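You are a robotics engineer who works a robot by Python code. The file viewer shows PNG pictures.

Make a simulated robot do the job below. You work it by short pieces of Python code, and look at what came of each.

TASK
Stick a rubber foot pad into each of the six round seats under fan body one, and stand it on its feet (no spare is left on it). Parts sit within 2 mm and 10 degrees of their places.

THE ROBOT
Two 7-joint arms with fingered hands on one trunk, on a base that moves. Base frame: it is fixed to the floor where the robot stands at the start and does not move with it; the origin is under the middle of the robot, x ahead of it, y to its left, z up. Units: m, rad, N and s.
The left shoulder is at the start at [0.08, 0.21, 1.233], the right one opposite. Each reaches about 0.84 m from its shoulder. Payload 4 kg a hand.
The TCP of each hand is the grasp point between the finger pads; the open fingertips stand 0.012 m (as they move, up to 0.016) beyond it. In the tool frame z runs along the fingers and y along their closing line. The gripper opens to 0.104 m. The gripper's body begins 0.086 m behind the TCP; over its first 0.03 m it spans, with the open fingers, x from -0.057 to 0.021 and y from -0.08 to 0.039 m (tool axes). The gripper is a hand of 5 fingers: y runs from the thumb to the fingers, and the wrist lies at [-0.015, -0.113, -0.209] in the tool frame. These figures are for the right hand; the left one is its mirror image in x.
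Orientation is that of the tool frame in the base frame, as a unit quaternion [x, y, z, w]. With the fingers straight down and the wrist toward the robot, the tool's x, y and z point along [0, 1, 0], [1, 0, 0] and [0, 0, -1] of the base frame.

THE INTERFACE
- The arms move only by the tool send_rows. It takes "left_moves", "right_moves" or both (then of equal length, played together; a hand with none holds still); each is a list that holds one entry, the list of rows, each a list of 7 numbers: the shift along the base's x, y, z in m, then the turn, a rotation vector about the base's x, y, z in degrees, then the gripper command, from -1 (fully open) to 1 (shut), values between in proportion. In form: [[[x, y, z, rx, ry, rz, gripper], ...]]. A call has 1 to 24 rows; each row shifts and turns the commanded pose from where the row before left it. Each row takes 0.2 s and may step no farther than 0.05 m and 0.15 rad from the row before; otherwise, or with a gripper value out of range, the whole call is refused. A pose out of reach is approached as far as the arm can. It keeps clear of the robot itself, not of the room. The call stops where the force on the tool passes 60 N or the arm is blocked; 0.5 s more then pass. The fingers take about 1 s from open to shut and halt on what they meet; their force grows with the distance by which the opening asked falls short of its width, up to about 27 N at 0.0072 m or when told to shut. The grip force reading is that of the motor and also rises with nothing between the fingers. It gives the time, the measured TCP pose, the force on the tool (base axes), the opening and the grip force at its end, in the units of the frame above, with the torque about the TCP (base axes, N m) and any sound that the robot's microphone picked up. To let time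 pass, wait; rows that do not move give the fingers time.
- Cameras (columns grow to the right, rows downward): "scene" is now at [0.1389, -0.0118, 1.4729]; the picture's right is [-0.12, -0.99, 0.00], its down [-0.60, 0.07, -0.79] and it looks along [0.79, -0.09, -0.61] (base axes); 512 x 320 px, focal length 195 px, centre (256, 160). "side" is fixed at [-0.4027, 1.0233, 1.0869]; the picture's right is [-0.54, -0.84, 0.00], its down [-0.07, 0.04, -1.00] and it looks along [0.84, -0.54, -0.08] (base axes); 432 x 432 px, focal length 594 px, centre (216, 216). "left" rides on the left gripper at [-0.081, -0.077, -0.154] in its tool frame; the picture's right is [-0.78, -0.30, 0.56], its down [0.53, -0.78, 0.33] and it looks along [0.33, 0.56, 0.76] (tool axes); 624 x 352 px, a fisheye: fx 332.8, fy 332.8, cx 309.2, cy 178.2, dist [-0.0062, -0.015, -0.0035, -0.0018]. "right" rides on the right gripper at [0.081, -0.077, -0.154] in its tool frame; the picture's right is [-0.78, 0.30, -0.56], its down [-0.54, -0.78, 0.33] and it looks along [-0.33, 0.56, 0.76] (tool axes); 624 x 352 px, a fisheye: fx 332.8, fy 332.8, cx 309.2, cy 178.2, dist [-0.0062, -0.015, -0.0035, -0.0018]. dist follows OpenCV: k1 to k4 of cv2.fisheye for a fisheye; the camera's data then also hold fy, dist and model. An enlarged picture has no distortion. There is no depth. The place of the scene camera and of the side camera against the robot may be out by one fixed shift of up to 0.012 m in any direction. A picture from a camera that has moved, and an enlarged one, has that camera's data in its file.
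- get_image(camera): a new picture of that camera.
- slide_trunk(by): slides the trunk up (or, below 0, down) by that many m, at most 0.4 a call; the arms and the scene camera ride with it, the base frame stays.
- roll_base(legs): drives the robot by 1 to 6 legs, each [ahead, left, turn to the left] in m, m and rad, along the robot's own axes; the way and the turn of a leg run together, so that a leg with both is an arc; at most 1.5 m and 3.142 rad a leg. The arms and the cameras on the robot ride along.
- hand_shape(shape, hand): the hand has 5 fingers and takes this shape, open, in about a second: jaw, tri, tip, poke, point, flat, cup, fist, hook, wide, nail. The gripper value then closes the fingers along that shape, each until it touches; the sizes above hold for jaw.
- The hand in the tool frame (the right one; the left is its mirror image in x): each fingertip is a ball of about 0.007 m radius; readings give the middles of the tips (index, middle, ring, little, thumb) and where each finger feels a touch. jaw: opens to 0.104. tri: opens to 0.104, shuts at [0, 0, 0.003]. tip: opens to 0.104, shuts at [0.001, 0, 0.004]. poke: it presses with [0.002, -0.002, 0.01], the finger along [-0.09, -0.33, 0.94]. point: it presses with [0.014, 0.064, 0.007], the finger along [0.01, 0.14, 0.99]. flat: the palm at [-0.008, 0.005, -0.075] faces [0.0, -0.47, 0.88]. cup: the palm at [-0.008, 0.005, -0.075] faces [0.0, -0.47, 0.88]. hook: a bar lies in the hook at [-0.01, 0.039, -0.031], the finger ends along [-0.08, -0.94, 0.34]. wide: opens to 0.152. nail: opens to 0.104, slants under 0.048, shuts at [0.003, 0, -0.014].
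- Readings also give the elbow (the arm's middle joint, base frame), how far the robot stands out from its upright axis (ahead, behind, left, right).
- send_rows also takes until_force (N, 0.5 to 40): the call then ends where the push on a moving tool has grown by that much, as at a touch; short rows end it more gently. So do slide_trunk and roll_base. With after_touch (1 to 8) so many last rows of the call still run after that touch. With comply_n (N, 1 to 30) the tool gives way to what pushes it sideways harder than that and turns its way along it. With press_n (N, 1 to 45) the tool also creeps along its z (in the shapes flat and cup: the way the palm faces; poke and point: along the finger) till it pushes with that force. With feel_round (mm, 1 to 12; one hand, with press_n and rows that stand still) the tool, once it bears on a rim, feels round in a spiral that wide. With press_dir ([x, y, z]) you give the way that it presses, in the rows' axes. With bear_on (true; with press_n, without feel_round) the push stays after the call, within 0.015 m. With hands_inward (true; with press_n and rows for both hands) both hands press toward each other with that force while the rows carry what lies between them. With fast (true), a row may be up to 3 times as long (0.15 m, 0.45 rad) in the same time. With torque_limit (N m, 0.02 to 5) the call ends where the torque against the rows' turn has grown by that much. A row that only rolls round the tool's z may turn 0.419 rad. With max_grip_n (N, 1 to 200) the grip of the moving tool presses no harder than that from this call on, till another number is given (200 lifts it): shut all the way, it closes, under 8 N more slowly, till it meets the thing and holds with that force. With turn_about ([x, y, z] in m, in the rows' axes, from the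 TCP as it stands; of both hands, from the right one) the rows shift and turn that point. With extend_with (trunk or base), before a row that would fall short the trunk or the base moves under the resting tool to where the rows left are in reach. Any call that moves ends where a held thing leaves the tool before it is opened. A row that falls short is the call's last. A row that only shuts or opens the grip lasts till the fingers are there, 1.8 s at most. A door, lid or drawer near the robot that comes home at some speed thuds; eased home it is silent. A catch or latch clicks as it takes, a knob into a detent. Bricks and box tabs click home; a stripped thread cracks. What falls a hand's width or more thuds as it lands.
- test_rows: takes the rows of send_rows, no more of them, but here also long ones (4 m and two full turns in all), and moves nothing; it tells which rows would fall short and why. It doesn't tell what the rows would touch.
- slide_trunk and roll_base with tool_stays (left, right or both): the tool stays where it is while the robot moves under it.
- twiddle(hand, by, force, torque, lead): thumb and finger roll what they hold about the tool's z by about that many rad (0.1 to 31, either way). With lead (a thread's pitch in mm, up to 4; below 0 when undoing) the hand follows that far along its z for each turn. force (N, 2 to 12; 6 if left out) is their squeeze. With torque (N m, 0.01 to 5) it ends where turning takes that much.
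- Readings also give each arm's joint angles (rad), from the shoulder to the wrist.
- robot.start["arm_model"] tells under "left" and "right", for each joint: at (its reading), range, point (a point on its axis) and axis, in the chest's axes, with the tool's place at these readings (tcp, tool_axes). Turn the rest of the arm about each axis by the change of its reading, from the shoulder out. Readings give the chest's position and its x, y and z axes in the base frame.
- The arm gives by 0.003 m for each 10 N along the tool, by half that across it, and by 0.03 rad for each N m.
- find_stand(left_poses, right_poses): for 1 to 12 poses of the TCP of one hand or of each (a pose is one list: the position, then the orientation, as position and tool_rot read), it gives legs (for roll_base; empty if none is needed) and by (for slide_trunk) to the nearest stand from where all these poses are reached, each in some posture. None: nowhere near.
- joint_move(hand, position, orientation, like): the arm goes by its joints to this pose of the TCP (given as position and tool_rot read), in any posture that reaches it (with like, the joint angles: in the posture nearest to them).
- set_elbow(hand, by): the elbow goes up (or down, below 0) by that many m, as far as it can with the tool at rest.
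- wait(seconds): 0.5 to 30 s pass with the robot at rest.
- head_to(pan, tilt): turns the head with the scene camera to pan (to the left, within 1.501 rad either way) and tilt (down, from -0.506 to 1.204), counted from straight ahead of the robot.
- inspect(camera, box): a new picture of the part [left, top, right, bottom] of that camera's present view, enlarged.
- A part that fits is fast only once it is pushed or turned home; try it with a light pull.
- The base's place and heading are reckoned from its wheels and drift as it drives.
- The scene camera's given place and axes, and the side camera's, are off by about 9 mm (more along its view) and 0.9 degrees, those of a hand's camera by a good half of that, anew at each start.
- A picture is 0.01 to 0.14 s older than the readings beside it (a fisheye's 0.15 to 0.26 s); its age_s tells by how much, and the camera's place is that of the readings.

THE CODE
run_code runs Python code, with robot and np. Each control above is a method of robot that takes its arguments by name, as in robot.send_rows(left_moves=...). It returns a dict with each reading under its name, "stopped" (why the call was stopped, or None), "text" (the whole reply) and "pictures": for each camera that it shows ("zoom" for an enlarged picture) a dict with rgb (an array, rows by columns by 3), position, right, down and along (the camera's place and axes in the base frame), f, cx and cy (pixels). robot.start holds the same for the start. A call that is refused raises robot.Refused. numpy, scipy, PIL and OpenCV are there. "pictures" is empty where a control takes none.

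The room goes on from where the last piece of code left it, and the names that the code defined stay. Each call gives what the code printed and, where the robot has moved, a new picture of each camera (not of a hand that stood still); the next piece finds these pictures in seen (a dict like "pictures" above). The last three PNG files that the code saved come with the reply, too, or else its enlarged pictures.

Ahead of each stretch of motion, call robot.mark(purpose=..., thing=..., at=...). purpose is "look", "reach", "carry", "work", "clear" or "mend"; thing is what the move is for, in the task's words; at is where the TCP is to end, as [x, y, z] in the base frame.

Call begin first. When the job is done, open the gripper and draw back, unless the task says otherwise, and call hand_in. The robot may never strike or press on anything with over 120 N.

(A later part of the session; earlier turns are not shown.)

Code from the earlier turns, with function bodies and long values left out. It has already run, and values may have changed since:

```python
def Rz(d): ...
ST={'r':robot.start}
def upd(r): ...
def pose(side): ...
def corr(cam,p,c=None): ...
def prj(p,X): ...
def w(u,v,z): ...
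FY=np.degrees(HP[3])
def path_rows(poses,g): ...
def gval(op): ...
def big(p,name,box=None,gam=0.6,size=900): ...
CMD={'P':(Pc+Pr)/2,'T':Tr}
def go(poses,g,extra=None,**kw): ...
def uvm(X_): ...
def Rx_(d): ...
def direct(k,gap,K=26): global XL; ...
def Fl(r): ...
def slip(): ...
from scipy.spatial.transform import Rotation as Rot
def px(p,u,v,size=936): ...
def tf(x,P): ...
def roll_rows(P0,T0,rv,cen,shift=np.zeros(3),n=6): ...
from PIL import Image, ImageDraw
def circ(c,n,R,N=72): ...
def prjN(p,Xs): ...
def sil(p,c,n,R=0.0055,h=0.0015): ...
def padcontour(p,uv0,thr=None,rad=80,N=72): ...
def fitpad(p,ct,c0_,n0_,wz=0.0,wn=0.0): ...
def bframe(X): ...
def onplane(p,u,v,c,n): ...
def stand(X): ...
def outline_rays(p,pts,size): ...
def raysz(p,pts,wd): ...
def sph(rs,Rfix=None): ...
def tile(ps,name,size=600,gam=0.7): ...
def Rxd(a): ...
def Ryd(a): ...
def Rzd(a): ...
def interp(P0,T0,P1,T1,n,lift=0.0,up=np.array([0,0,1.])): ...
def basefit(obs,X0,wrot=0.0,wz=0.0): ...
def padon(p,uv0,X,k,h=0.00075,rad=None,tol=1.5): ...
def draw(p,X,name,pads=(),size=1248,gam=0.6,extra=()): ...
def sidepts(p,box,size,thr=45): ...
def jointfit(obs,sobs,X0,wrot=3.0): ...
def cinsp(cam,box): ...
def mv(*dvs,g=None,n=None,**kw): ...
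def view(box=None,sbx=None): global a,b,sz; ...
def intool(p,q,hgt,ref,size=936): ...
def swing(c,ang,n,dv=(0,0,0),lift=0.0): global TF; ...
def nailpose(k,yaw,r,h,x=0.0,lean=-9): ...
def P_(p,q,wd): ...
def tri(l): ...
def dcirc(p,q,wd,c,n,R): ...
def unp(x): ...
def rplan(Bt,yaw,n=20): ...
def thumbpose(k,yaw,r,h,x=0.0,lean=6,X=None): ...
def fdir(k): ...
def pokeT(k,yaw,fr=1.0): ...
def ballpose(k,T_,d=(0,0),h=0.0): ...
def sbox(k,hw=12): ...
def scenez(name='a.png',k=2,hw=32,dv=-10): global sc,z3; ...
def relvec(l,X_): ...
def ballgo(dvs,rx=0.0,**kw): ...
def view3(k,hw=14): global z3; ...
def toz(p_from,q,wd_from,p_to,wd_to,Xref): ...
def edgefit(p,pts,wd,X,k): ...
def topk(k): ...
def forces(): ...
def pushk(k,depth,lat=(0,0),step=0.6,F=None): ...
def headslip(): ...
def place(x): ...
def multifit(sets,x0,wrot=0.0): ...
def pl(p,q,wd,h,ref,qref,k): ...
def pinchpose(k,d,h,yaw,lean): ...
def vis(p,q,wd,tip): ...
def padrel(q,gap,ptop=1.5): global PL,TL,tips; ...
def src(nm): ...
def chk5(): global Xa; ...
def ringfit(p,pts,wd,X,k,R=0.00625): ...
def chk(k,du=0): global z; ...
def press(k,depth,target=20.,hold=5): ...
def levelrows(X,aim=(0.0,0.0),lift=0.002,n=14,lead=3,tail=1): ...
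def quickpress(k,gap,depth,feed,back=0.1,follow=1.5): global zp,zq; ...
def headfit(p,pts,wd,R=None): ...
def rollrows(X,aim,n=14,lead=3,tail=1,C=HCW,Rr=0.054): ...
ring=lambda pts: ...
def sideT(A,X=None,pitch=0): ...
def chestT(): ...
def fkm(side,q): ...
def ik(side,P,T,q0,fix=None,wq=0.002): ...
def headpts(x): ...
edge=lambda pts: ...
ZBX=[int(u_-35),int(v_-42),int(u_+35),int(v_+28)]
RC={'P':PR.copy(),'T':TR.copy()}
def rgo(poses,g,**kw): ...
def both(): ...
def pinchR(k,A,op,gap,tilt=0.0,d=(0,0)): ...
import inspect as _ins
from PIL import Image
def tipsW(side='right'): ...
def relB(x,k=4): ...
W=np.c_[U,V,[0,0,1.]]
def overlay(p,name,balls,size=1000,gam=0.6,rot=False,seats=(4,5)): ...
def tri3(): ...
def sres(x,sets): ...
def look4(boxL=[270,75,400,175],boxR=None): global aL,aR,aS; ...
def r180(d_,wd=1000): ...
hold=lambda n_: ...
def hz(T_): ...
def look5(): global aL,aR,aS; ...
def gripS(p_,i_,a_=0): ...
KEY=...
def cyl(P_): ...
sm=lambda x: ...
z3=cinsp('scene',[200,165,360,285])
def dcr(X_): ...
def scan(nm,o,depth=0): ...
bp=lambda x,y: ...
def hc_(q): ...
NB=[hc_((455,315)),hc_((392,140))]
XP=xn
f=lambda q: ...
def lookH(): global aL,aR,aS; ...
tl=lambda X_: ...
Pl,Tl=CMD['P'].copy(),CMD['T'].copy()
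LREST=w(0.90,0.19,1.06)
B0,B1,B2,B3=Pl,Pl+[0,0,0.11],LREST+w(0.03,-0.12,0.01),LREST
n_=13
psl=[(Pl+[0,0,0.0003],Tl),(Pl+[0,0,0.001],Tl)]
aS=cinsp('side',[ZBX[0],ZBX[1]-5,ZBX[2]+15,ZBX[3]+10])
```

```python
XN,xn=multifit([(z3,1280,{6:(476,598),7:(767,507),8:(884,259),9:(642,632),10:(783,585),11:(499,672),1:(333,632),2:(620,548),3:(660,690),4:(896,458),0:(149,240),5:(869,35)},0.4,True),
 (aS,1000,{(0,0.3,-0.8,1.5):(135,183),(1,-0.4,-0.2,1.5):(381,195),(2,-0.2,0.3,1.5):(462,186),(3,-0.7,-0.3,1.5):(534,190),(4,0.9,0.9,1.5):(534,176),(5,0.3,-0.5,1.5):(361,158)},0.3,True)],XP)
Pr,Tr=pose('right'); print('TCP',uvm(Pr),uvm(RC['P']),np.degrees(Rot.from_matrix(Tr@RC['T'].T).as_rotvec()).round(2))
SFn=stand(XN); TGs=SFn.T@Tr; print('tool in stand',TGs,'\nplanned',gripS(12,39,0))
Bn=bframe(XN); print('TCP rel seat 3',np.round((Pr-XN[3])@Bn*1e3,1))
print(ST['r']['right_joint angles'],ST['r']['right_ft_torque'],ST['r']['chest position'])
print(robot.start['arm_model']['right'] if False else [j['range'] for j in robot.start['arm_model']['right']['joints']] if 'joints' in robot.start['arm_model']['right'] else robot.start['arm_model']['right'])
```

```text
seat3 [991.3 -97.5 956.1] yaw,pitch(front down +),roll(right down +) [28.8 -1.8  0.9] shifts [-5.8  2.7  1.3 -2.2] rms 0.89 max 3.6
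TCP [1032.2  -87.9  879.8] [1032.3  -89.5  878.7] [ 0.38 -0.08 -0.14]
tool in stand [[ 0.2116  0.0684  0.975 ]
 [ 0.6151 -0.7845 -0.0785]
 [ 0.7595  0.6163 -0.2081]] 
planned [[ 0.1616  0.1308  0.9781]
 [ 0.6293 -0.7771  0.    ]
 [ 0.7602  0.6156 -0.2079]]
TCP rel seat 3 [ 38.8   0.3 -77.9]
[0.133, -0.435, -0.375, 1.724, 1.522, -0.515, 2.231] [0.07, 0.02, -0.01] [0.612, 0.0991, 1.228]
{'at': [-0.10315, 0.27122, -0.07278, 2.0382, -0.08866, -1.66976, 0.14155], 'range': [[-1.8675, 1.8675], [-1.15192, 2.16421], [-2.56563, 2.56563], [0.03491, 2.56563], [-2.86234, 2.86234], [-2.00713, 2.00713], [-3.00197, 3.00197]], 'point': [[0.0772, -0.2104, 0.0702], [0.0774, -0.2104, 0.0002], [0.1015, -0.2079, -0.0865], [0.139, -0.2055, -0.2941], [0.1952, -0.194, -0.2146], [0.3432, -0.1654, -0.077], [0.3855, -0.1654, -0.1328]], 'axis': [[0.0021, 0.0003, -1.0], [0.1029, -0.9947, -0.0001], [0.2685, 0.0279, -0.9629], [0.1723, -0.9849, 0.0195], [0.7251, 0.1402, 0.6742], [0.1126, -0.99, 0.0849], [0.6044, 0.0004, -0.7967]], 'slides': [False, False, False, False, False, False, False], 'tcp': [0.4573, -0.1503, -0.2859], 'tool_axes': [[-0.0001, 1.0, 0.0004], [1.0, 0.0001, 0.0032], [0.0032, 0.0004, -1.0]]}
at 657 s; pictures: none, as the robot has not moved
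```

```python
FAN_T=[Tr.T@(XN[3]+Bn@np.array(q)*1e-3+[0,0,0.005]-Pr) for q in [(77,58,2),(77,-58,2),(100,50,0),(100,-50,0),(45,62,0),(45,-62,0),(10,45,2),(10,-45,2),(-9,0,2),(40,70,-85),(40,66,-40)]]
HAND_T={'cam':((0.085,-0.084,-0.163),20),'wrist':((-0.015,-0.113,-0.209),48),'idxDIP':((0.008,0.07,-0.018),9),'idxPIP':((0.01,0.066,-0.042),10),'midDIP':((-0.011,0.072,-0.018),9),'little':((-0.045,0.062,-0.04),9),'thIP':((0,-0.06,-0.02),9),'thMCP':((0,-0.056,-0.055),11),'thenar':((-0.005,-0.06,-0.09),18),'head':((0,0,0.002),58),'face':((0.005,0.008,0.03),50)}
def clear(P_1,T_1):
    out={}
    items=[('stand%d'%j,q,0) for j,q in enumerate(FAN_T)]+[(k_,np.array(q),rd) for k_,(q,rd) in HAND_T.items()]
    best={}
    for nm,q,rd in items:
        X_=P_1+T_1@q; u_=uvm(X_)
        for ob,dv in (('cradle',dcr(X_)-rd),('table',np.hypot(max(918-u_[0],0),u_[2]-781)-rd),('fans',min(np.linalg.norm(X_-x) for x in NB)*1e3-68-rd)):
            if ob not in best or dv<best[ob][0]: best[ob]=(round(float(dv)),nm)
    return best
TUP=Rz(FY)@TGs; PUP=w(1.125,-0.272,0.781+0.085+0.024)
P0_,T0_=RC['P'].copy(),RC['T'].copy()
rvF=Rot.from_matrix(TUP@T0_.T).as_rotvec(); axF=rvF/np.linalg.norm(rvF); angF=np.linalg.norm(rvF)
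if axF[0]>0: axF=-axF; angF=2*np.pi-angF
print('axis',axF,np.degrees(angF))
LIFT=P0_+w(0.004,-0.008,0.045)
ps1=[(P0_+(LIFT-P0_)*sm(i/5),Rot.from_rotvec(axF*np.radians(6)*sm((i-1)/4)).as_matrix()@T0_) for i in range(1,6)]
n_=24; wts=np.r_[2.5,5.5,np.ones(19)*8.3,6.5,4,1.5]; wts[2:21]+= (np.degrees(angF)-6-wts.sum())/19; angs=6+np.cumsum(wts); print(wts.round(2))
B0,B1,B2,B3=LIFT,w(1.045,-0.125,0.975),w(1.125,-0.275,0.985),PUP; ps2=[]
for i in range(1,n_+1):
    s=0.5*sm(i/n_)+0.5*i/n_
    ps2.append(((1-s)**3*B0+3*(1-s)**2*s*B1+3*(1-s)*s*s*B2+s**3*B3,Rot.from_rotvec(axF*np.radians(angs[i-1])).as_matrix()@T0_))
for j,(p_,t_) in enumerate(ps1+ps2):
    if j%2==0 or j>24: print(j,uvm(p_),clear(p_,t_))
print('set down',clear(PUP-[0,0,0.024],TUP))
pp=ps1[-1:]+ps2[1::2]+ps2[-1:]
print(robot.test_rows(right_moves=[path_rows([(P0_,T0_)]+ps1[-1:]+ps2[:-1],1.0)])['text'][:600])
```

```text
axis [-0.8928 -0.4501 -0.0181] 180.90893497909315
[2.5  5.5  8.15 8.15 8.15 8.15 8.15 8.15 8.15 8.15 8.15 8.15 8.15 8.15 8.15 8.15 8.15 8.15 8.15 8.15 8.15 6.5  4.   1.5 ]
0 [1032.7  -90.3  883.4] {'cradle': (5, 'head'), 'table': (28, 'cam'), 'fans': (207, 'cam')}
2 [1034.9  -94.7  907.8] {'cradle': (21, 'idxPIP'), 'table': (57, 'idxPIP'), 'fans': (198, 'cam')}
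4 [1036.3  -97.5  923.7] {'cradle': (32, 'idxPIP'), 'table': (71, 'idxPIP'), 'fans': (193, 'cam')}
6 [1038.2 -102.7  931.3] {'cradle': (35, 'idxPIP'), 'table': (74, 'idxPIP'), 'fans': (187, 'cam')}
8 [1042.3 -112.3  940.3] {'cradle': (38, 'idxPIP'), 'table': (78, 'idxPIP'), 'fans': (191, 'cam')}
10 [1049.2 -127.1  949.3] {'cradle': (47, 'midDIP'), 'table': (87, 'midDIP'), 'fans': (207, 'cam')}
12 [1058.9 -147.   956.8] {'cradle': (54, 'midDIP'), 'table': (94, 'midDIP'), 'fans': (228, 'cam')}
14 [1070.8 -170.8  961.3] {'cradle': (60, 'little'), 'table': (98, 'little'), 'fans': (198, 'idxPIP')}
16 [1083.9 -196.2  961.7] {'cradle': (72, 'stand10'), 'table': (101, 'little'), 'fans': (163, 'idxPIP')}
18 [1096.7 -220.6  957.4] {'cradle': (49, 'stand4'), 'table': (89, 'stand4'), 'fans': (137, 'idxPIP')}
20 [1107.9 -241.5  948.4] {'cradle': (40, 'stand4'), 'table': (68, 'stand4'), 'fans': (118, 'midDIP')}
22 [1116.4 -257.2  935.4] {'cradle': (56, 'stand8'), 'table': (51, 'stand4'), 'fans': (94, 'little')}
24 [1121.8 -266.9  919.9] {'cradle': (38, 'stand7'), 'table': (39, 'stand0'), 'fans': (80, 'little')}
25 [1123.4 -269.7  911.8] {'cradle': (24, 'stand5'), 'table': (35, 'stand0'), 'fans': (77, 'little')}
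26 [1124.4 -271.3  903.9] {'cradle': (19, 'stand5'), 'table': (33, 'stand0'), 'fans': (76, 'little')}
27 [1124.9 -272.   896.5] {'cradle': (24, 'stand5'), 'table': (29, 'stand0'), 'fans': (76, 'little')}
28 [1125. -272.  890.] {'cradle': (26, 'stand5'), 'table': (24, 'stand0'), 'fans': (75, 'little')}
set down {'cradle': (26, 'stand5'), 'table': (0, 'stand0'), 'fans': (71, 'little')}
every row is in reach
right fingertips at the last pose, as now bent (base frame): [[1.178, 0.051, 0.937], [1.182, 0.042, 0.923], [1.18, 0.029, 0.911], [1.161, 0.015, 0.902], [1.133, 0.13, 0.863]]
at 657 s; pictures: scene, side
```

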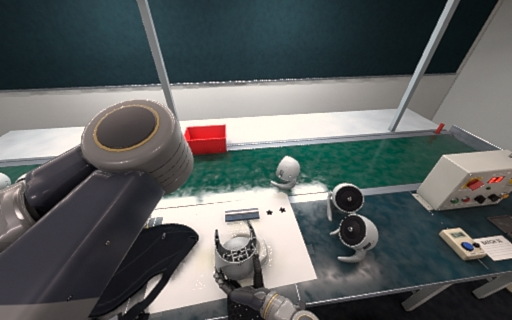

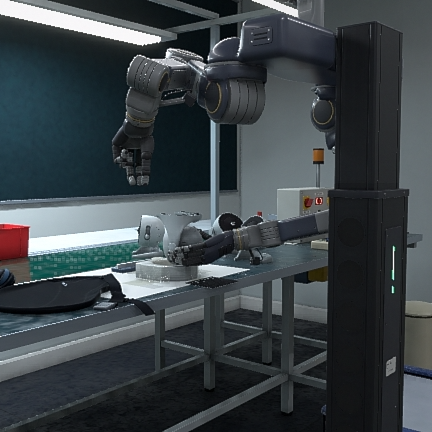

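```python
robot.mark(purpose='carry',thing='fan body one (turn it upright and stand it on its feet)',at=list(map(float,PUP-[0,0,0.024])))
r=rgo(ps1,1.0); both(); print(r['right_wrist_force'],r['right_ft_torque'],uvm(pose('right')[0]))
aR2=cinsp('right',[160,80,440,352]); overlay(aR2,'b.png',[],rot=True,size=800,seats=())
aS=cinsp('side',[ZBX[0]-5,ZBX[1]-22,ZBX[2]+20,ZBX[3]+3]); big(aS,'c.png',size=900)
```

```text
L [-0.7  0.4  0.5] 0.0 0.0439 R [ 0.2 -0.3 -3.2] 27.6 0.0993 
 R tips [[0.0059, 0.0601, 0.0005], [-0.0107, 0.0602, 0.0051], [-0.0282, 0.0605, -0.0002], [-0.0429, 0.0582, -0.0203], [0.0, -0.0565, 0.0017]] 
 touch [[0.0071, 0.0582, -0.0035], [-0.0084, 0.0566, 0.0045], [-0.0269, 0.0569, -0.0029], None, [0.0025, -0.0482, -0.0201]]
[0.4, 0.0, -3.2] [-0.01, -0.01, -0.02] [1035.7  -97.2  922.5]
at 659 s; pictures: scene, right, side, b.png, c.png
```

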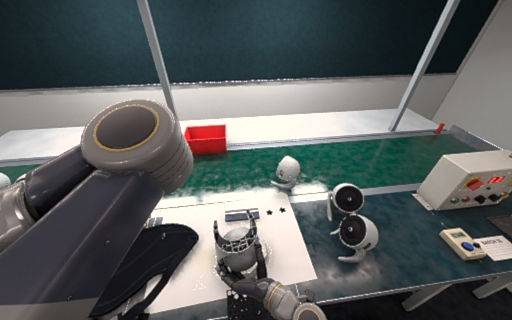

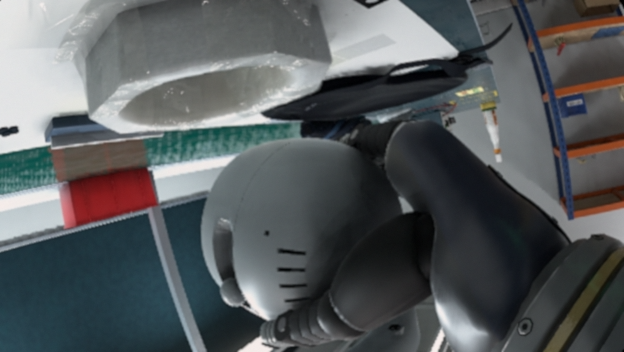

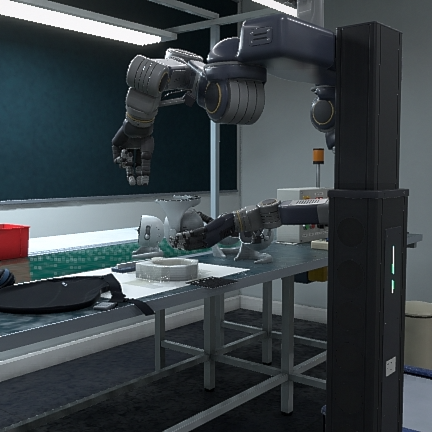

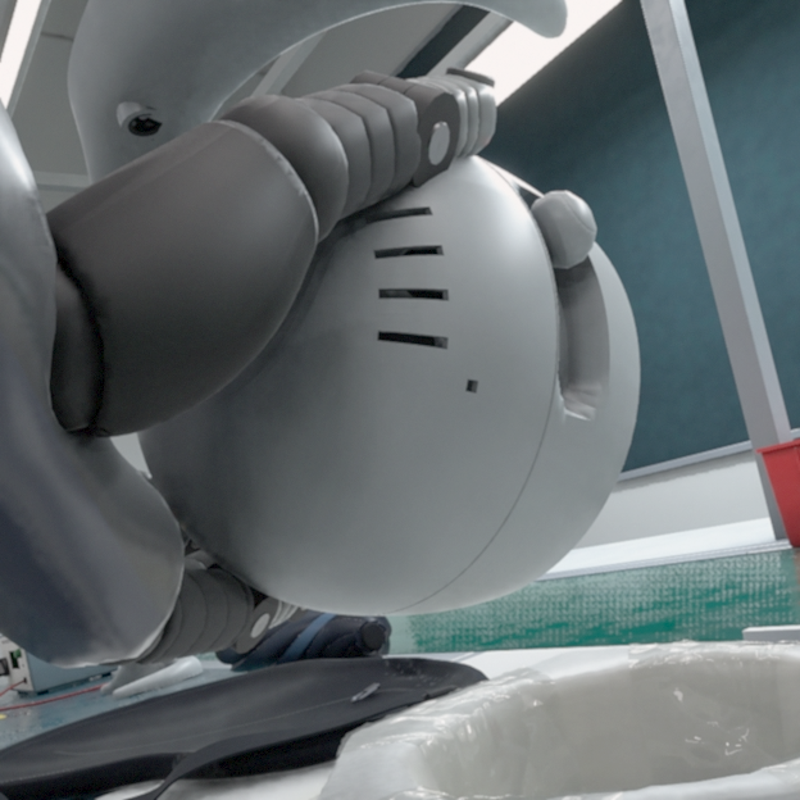

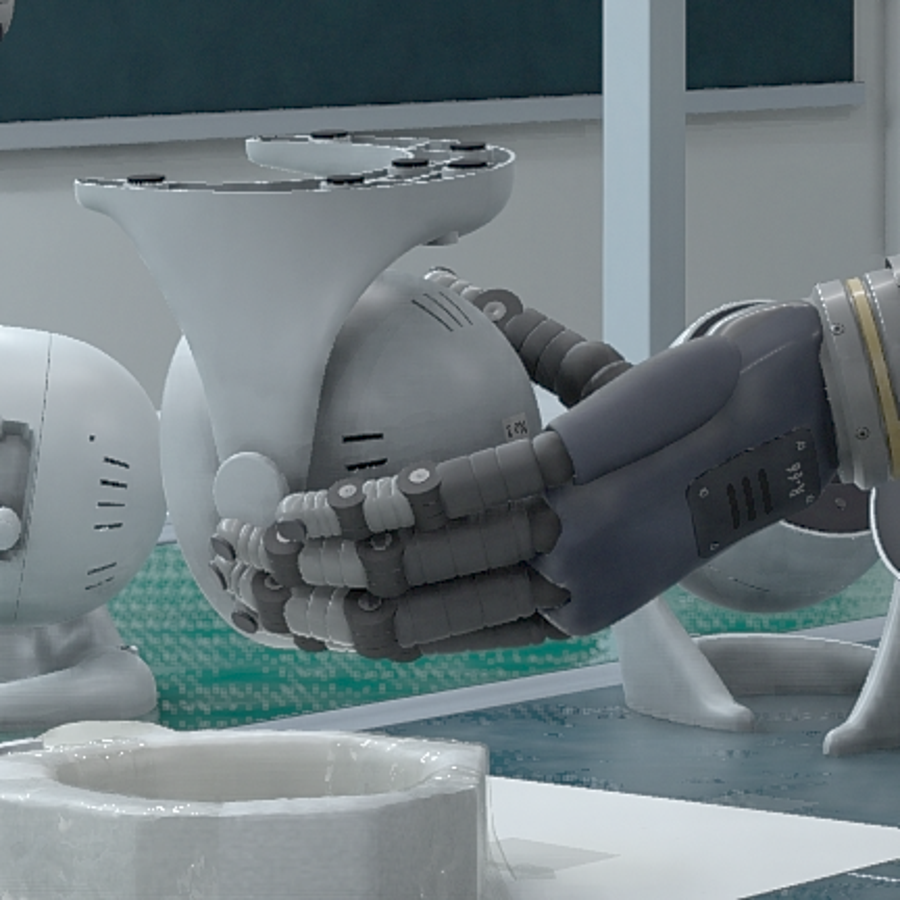

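```python
ss=np.array([0]+[0.5*sm(i/24)+0.5*i/24 for i in range(1,25)]); aa=np.r_[6,angs]
def flip_at(an):
    s=np.interp(an,aa,ss); return ((1-s)**3*B0+3*(1-s)**2*s*B1+3*(1-s)*s*s*B2+s**3*B3,Rot.from_rotvec(axF*np.radians(an)).as_matrix()@T0_)
wA=np.r_[2.5,5.5,np.ones(11)*8.2,5.5,2.5]; aA=6+np.cumsum(wA); print(aA[-1])
r=rgo([flip_at(x) for x in aA],1.0); both(); print(r['right_wrist_force'],r['right_ft_torque'],uvm(pose('right')[0]),r['right_elbow'])
Pn,Tn=pose('right'); XF=np.array([Pn+Tn@(Tr.T@(x+[0,0,0.005]-Pr)) for x in XN])
def zoomat(cam,X_,hw,hh=None):
    p=corr(cam,robot.get_image(camera=cam)['pictures'][cam]); u_,v_=prj(p,X_); hh=hh or hw
    return cinsp(cam,[int(u_-hw),int(v_-hh),int(u_+hw),int(v_+hh)])
aS=zoomat('side',XF[:6].mean(0),36); big(aS,'c.png',size=1000)
```

```text
112.20000000000002
L [-0.2  0.5 -0.1] 0.1 0.0439 R [ 0.4 -0.1 -3.2] 26.9 0.0992 
 R tips [[0.0059, 0.0601, 0.0005], [-0.0107, 0.0602, 0.0051], [-0.0282, 0.0605, -0.0002], [-0.0429, 0.0582, -0.0203], [-0.0012, -0.0561, 0.0022]] 
 touch [[0.0057, 0.0577, -0.0033], [-0.0099, 0.057, 0.0051], [-0.0271, 0.0586, -0.004], None, [0.0001, -0.0476, -0.0189]]
[0.5, 0.2, -3.2] [-0.01, 0.0, -0.01] [1097.1 -219.5  957.5] [0.6465, -0.0556, 0.9467]
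at 662 s; pictures: scene, right, side, c.png
```

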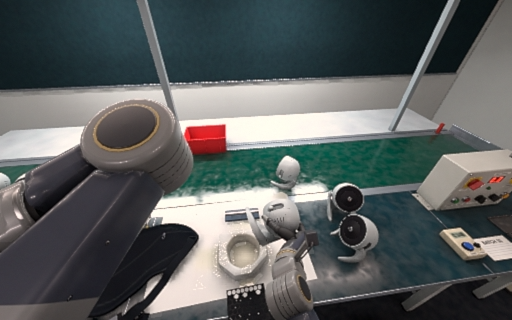

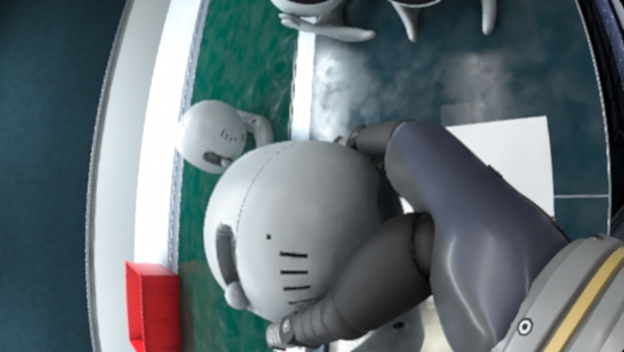

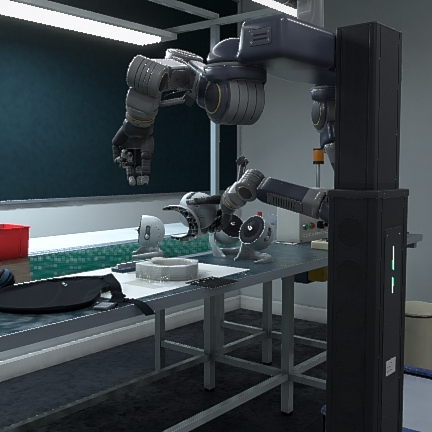

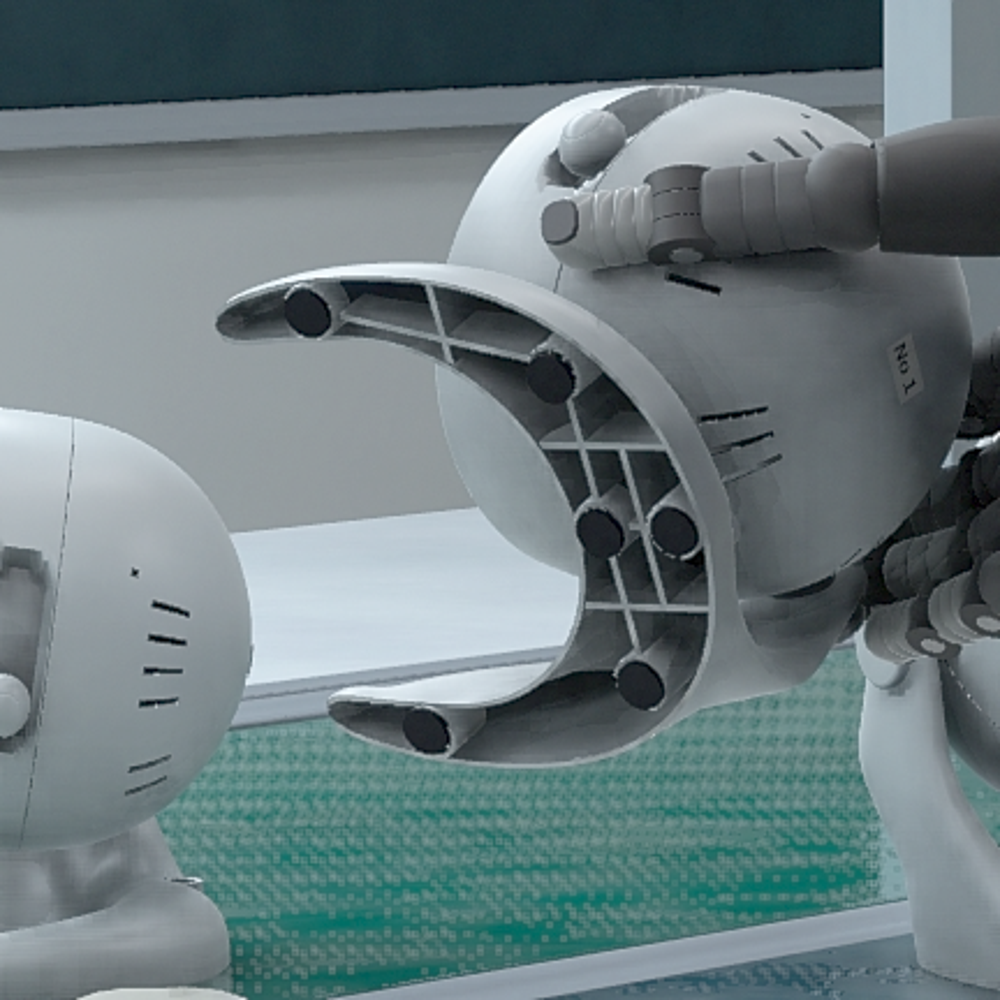

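```python
rem=np.degrees(angF)-aA[-1]; wB=np.r_[2.5,5.5,np.ones(6)*8,6.5,4,1.5]; wB[2:8]+=(rem-wB.sum())/6; print(wB.round(1))
aB=aA[-1]+np.cumsum(wB); psB=[flip_at(x) for x in aB[:-1]]+[(PUP,TUP)]
r=rgo(psB,1.0); upd(robot.wait(seconds=0.5)); both(); print(r['right_ft_torque'],uvm(pose('right')[0]),r['right_elbow'],r['right_joint angles'])
Pn,Tn=pose('right'); XF=np.array([Pn+Tn@(Tr.T@(x+[0,0,0.005]-Pr)) for x in XN]); print([uvm(x) for x in XF[:6]])
aS=zoomat('side',Pn-[0,0,0.035],40); big(aS,'c.png',size=1000)
aC=zoomat('scene',Pn-[0,0,0.02],40,34); big(aC,'a.png',size=1000)
aR=cinsp('right',[150,100,450,352]); big(aR,'b.png',size=1000)
```

```text
[2.5 5.5 8.1 8.1 8.1 8.1 8.1 8.1 6.5 4.  1.5]
L [ 0.1 -0.   0.2] 0.0 0.0439 R [ 0.  -0.3 -3. ] 27.0 0.0992 
 R tips [[0.0059, 0.0601, 0.0005], [-0.0107, 0.0602, 0.0051], [-0.0282, 0.0605, -0.0002], [-0.0429, 0.0582, -0.0203], [0.0008, -0.056, 0.0024]] 
 touch [[0.0063, 0.0579, -0.0021], [-0.0099, 0.0556, 0.0043], [-0.0267, 0.0595, -0.004], None, [0.0022, -0.0479, -0.0202]]
[0.01, -0.01, 0.01] [1125.  -271.8  889.7] [0.6979, -0.1048, 0.9323] [-0.091, -0.141, -0.311, 1.375, -2.101, -1.007, 3.007]
[array([1168.7, -316.4,  807.4]), array([1109.2, -309.8,  807. ]), array([1104.5, -273.7,  807. ]), array([1086.3, -275.9,  806.9]), array([1100.8, -237.5,  807. ]), array([1157.1, -217. ,  807.4])]
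at 665 s; pictures: scene, right, side, c.png, a.png, b.png
```

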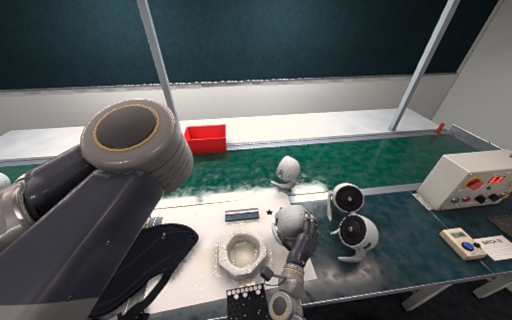

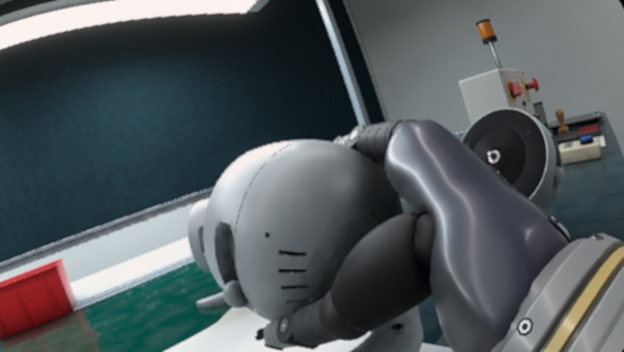

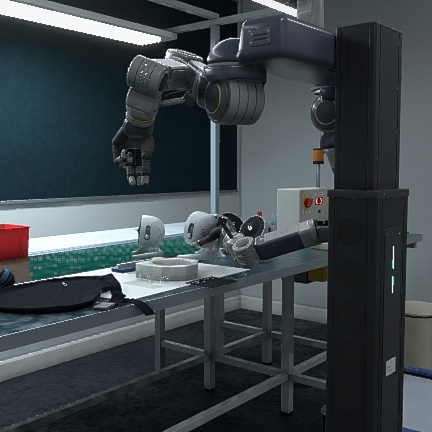

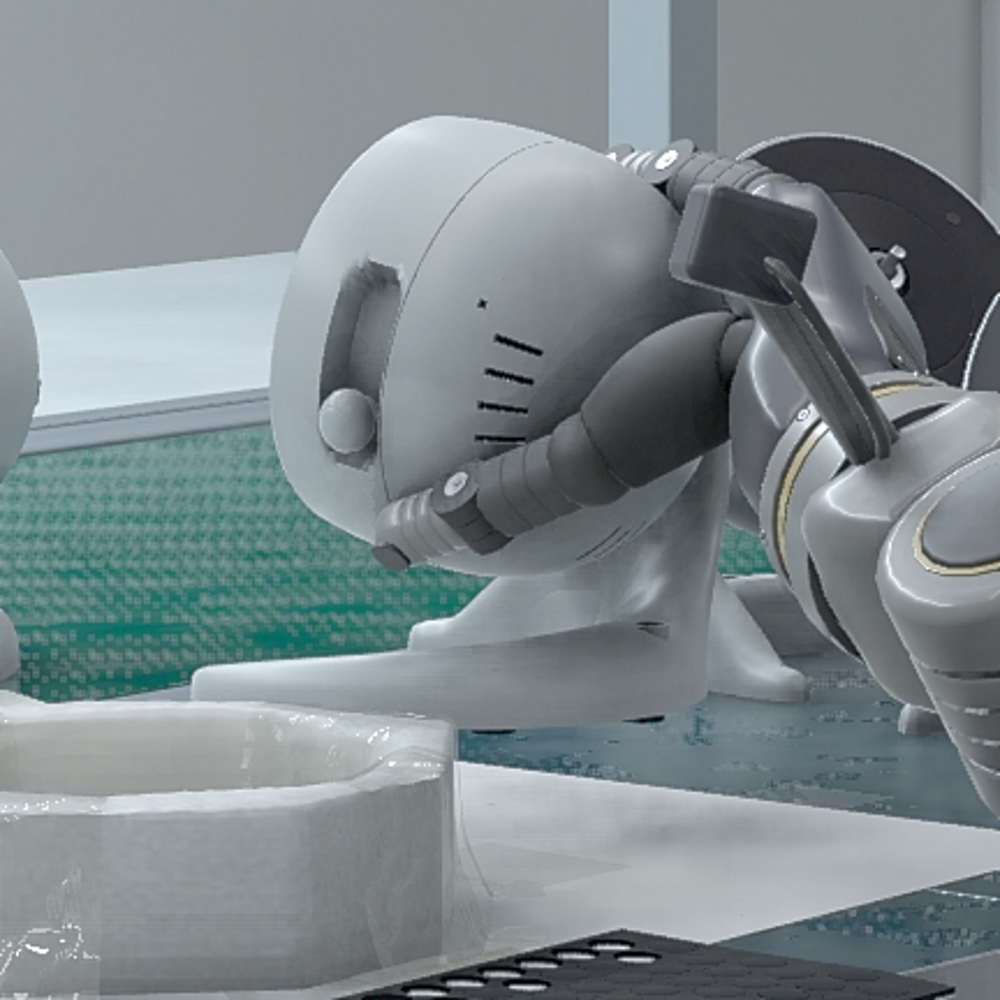

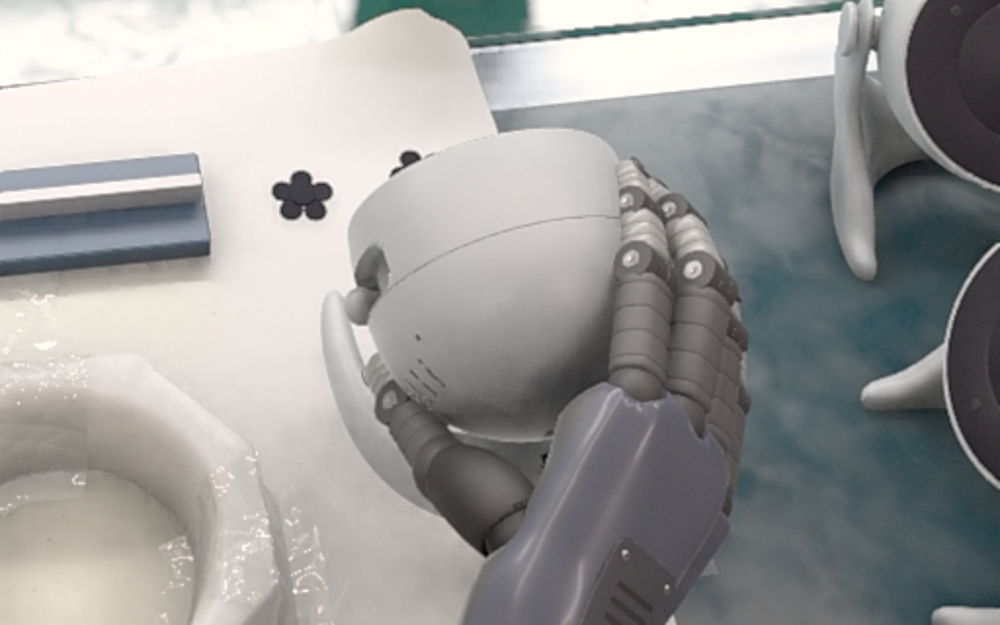

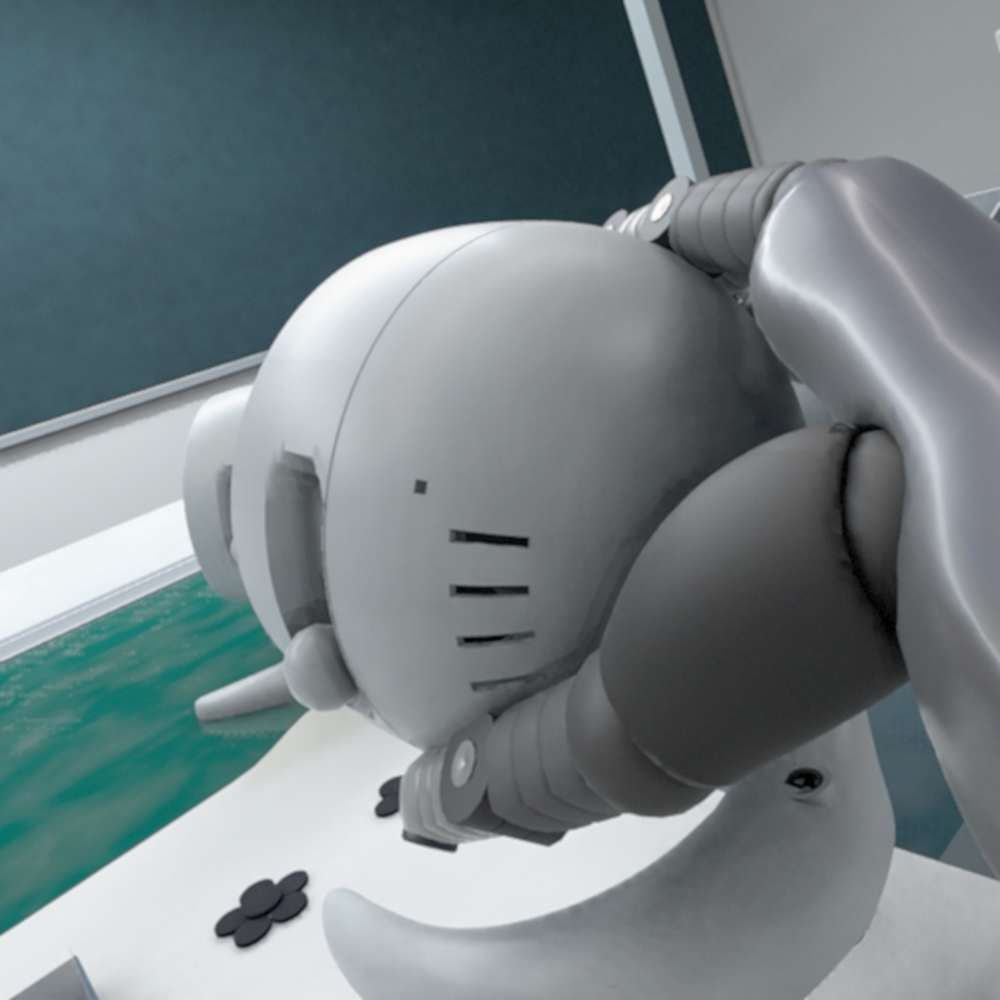

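```python
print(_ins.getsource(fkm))
print('rot err',np.degrees(Rot.from_matrix(Tn@TUP.T).as_rotvec()).round(2))
wr=Pn+Tn@np.array(KEY['wrist']); print('wrist',uvm(wr))
aW=zoomat('side',wr,36); 
im_=Image.fromarray((255*(aW['rgb']/255.)**0.6).astype(np.uint8)); k_=1000/im_.size[0]; im_=im_.resize((1000,1000),Image.BICUBIC); d_=ImageDraw.Draw(im_)
for vv in np.arange(-0.34,-0.1,0.02):
    q=(np.array(prj(aW,w(0.918,vv,0.781)))+.5)*k_; d_.ellipse([q[0]-2,q[1]-2,q[0]+2,q[1]+2],fill='red'); d_.text((q[0],q[1]+4),str(int(round(vv*1e3))),fill='red')
q=(np.array(prj(aW,wr))+.5)*k_; d_.ellipse([q[0]-3,q[1]-3,q[0]+3,q[1]+3],fill='cyan'); im_.save('a.png')
draw(aS,XF,'c.png',size=1000)
print([np.round((np.array(prj(aS,XF[i]))+.5)*1000/aS['rgb'].shape[1]) for i in range(6)])
aC2=zoomat('scene',wr,36,24); overlay(aC2,'b.png',[(wr,'cyan')],seats=())
```

```text
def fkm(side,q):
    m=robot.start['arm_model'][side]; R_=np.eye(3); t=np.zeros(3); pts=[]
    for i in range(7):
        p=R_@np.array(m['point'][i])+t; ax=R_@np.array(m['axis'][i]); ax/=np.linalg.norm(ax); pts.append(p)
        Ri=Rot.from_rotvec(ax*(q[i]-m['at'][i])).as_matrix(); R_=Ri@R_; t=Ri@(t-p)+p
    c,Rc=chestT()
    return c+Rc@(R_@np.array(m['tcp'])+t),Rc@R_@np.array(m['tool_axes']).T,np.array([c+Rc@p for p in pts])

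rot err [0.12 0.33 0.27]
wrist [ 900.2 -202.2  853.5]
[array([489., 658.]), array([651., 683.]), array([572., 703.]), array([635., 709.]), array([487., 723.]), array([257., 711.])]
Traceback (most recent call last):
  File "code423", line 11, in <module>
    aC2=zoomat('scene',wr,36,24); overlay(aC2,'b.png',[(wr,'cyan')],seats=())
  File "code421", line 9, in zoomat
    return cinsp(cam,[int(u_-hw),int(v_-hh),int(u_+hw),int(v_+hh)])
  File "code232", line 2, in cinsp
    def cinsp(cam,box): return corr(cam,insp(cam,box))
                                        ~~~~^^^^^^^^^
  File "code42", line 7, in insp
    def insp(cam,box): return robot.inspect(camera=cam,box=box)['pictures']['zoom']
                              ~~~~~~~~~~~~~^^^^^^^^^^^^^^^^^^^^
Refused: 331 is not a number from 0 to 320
at 665 s; pictures: a.png, c.png
```

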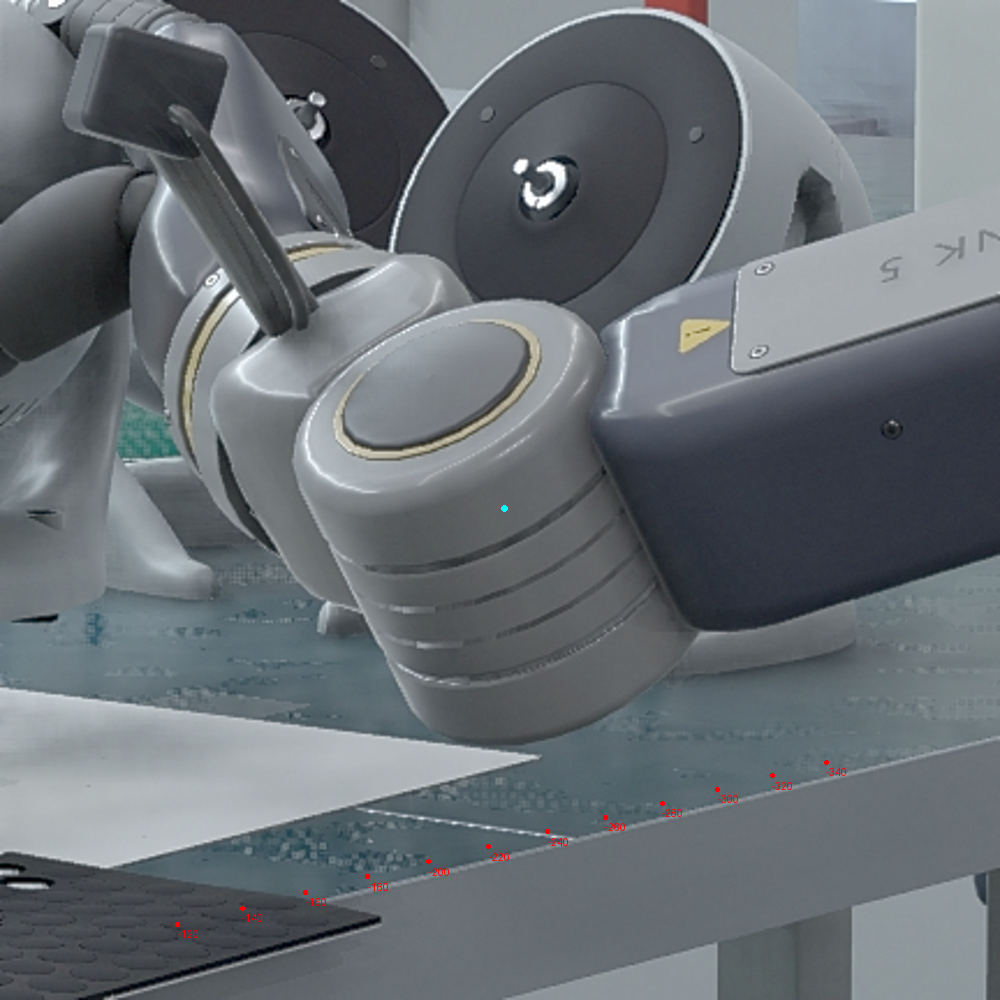

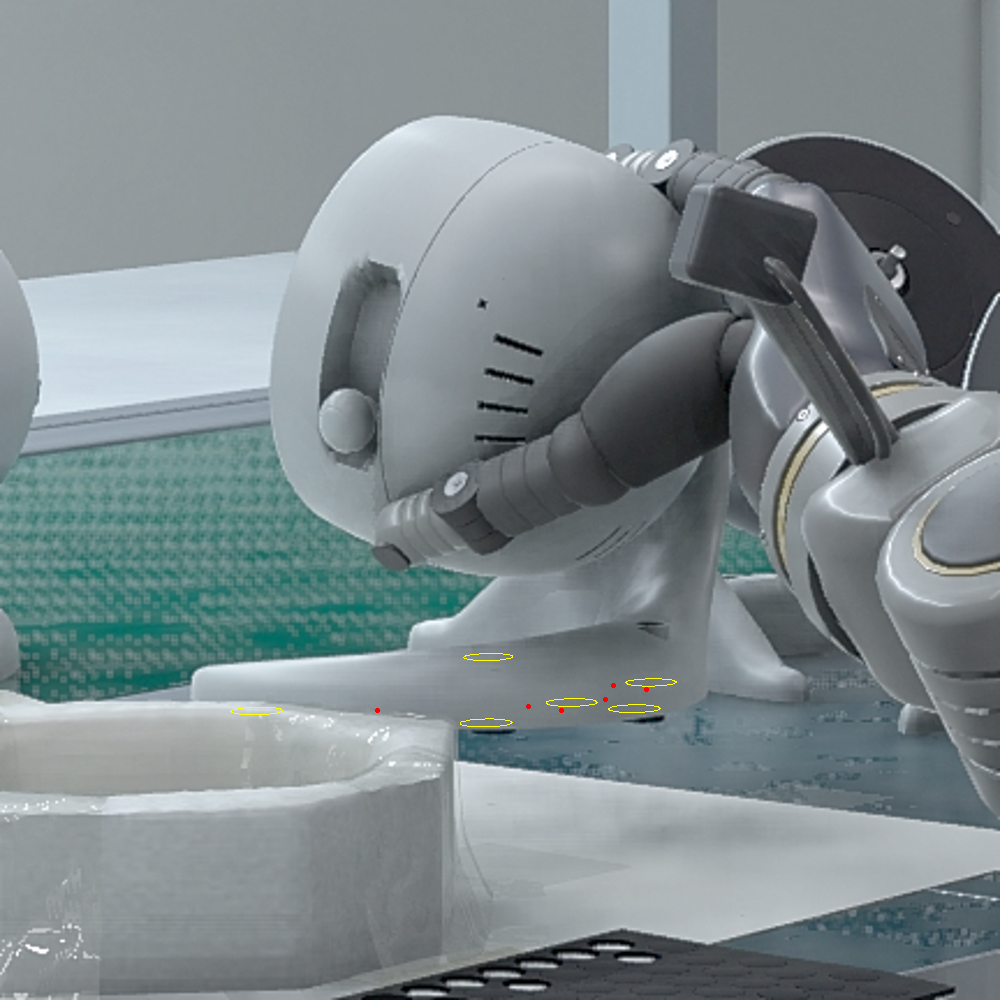

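```python
q_=ST['r']['right_joint angles']; m=robot.start['arm_model']['right']; R_=np.eye(3)
for i in range(5):
    ax=R_@np.array(m['axis'][i]); ax/=np.linalg.norm(ax); R_=Rot.from_rotvec(ax*(q_[i]-m['at'][i])).as_matrix()@R_
ax6=chestT()[1]@R_@np.array(m['axis'][5]); ax6/=np.linalg.norm(ax6); Pf,Tf,jp=fkm('right',q_); print('axis6',ax6@W,'j6',uvm(jp[5]+Pn-Pf),'j7',uvm(jp[6]+Pn-Pf))
c6=jp[5]+Pn-Pf
rim=np.vstack([circ(c6+s_*ax6*0.037,ax6,0.033) for s_ in (1,-1)])
for du in (0,-15,-25):
    Q=np.array([uvm(x) for x in rim])+[du,0,-28]; dd=np.where(Q[:,2]>781,np.hypot(np.maximum(918-Q[:,0],0),Q[:,2]-781),918-Q[:,0]); print(du,'min gap',dd.min().round(1),Q[dd.argmin()],'lowest',Q[Q[:,2].argmin()])
PD=PUP+w(-0.018,0,0)
ps=[(PUP+(PD-PUP)*sm(i/4)-np.array([0,0,z_]),TUP) for i,z_ in zip(range(1,11),(0.002,0.006,0.011,0.016,0.020,0.023,0.026,0.029,0.032,0.035))]
print(robot.test_rows(right_moves=[path_rows([(RC['P'],RC['T'])]+ps,1.0)])['text'][:200]); print(clear(PD-[0,0,0.026],TUP))
```

```text
axis6 [0.0777 0.5396 0.8383] j6 [ 900.2 -201.1  852.9] j7 [ 961.6 -231.7  866.9]
0 min gap -4.6 [ 922.6 -204.4  780.7] lowest [ 903.1 -194.   775.9]
-15 min gap 6.7 [ 913.2 -213.   785.7] lowest [ 888.1 -194.   775.9]
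-25 min gap 15.2 [ 904.1 -215.3  787.2] lowest [ 878.1 -194.   775.9]
every row is in reach
right fingertips at the last pose, as now bent (base frame): [[1.161, 0.046, 0.896], [1.166, 0.037, 0.883], [1.163, 0.023, 0.871], [1.144, 0.009, 0.862], [1.117, 0.122, 0.82]]
{'cradle': (25, 'stand5'), 'table': (0, 'stand2'), 'fans': (69, 'little')}
at 665 s; pictures: scene, side
```

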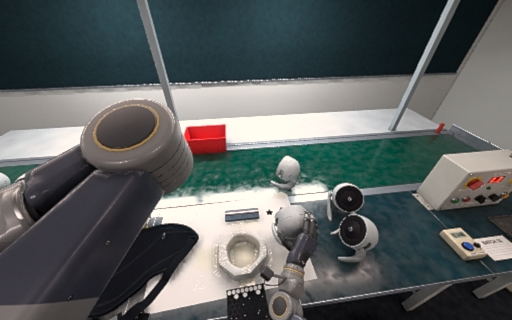

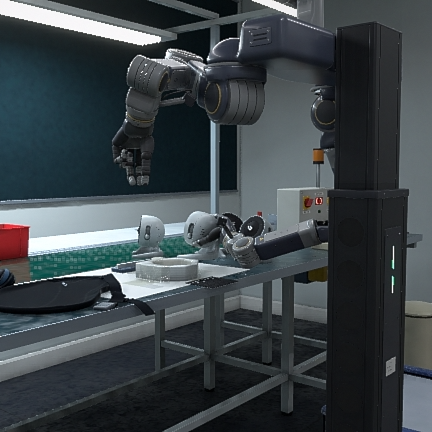

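```python
PD=PUP+w(-0.025,0.001,0)
ps=[(PUP+(PD-PUP)*sm(i/4)-np.array([0,0,z_]),TUP) for i,z_ in zip(range(1,13),(0.001,0.004,0.008,0.013,0.017,0.020,0.0225,0.025,0.0275,0.030,0.0325,0.035))]
robot.mark(purpose='carry',thing='fan body one (stand it on its feet)',at=list(map(float,PD-[0,0,0.026])))
r=rgo(ps,1.0,until_force=3.0); print(r['right_wrist_force'],uvm(pose('right')[0]))
r=upd(robot.wait(seconds=0.5)); print(r['right_mean force'],r['right_ft_torque'],uvm(pose('right')[0]),r['right_elbow']); both()
Pn,Tn=pose('right')
aS=zoomat('side',Pn-[0,0,0.03],40); big(aS,'c.png',size=1000)
aW=zoomat('side',Pn+Tn@np.array(KEY['wrist']),36); big(aW,'a.png',size=700)
aR=cinsp('right',[200,200,460,352]); big(aR,'b.png',size=1000)
```

```text
STOPPED: stopped in row 11 (right hand): the force on the tool changed by as much as was asked; the commanded pose now lies on the row's line, as far along as the tool got
[-0.2, -1.3, -1.4] [1100.  -270.9  863.4]
[0.79, -0.29, -1.1] [-0.03, 0.01, 0.01] [1100.1 -269.3  864.9] [0.7408, -0.154, 0.9369]
L [-0.5  0.1 -0.1] 0.1 0.0439 R [ 0.5 -0.7 -1.1] 27.3 0.0991 
 R tips [[0.0059, 0.0601, 0.0005], [-0.0107, 0.0602, 0.0051], [-0.0282, 0.0605, -0.0002], [-0.0429, 0.0582, -0.0203], [-0.0001, -0.0556, 0.0021]] 
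 touch [[0.0062, 0.0581, -0.0018], [-0.0105, 0.0558, 0.0046], [-0.027, 0.0589, -0.0026], None, [0.0021, -0.0467, -0.0195]]
at 669 s; pictures: scene, right, side, c.png, a.png, b.png
```

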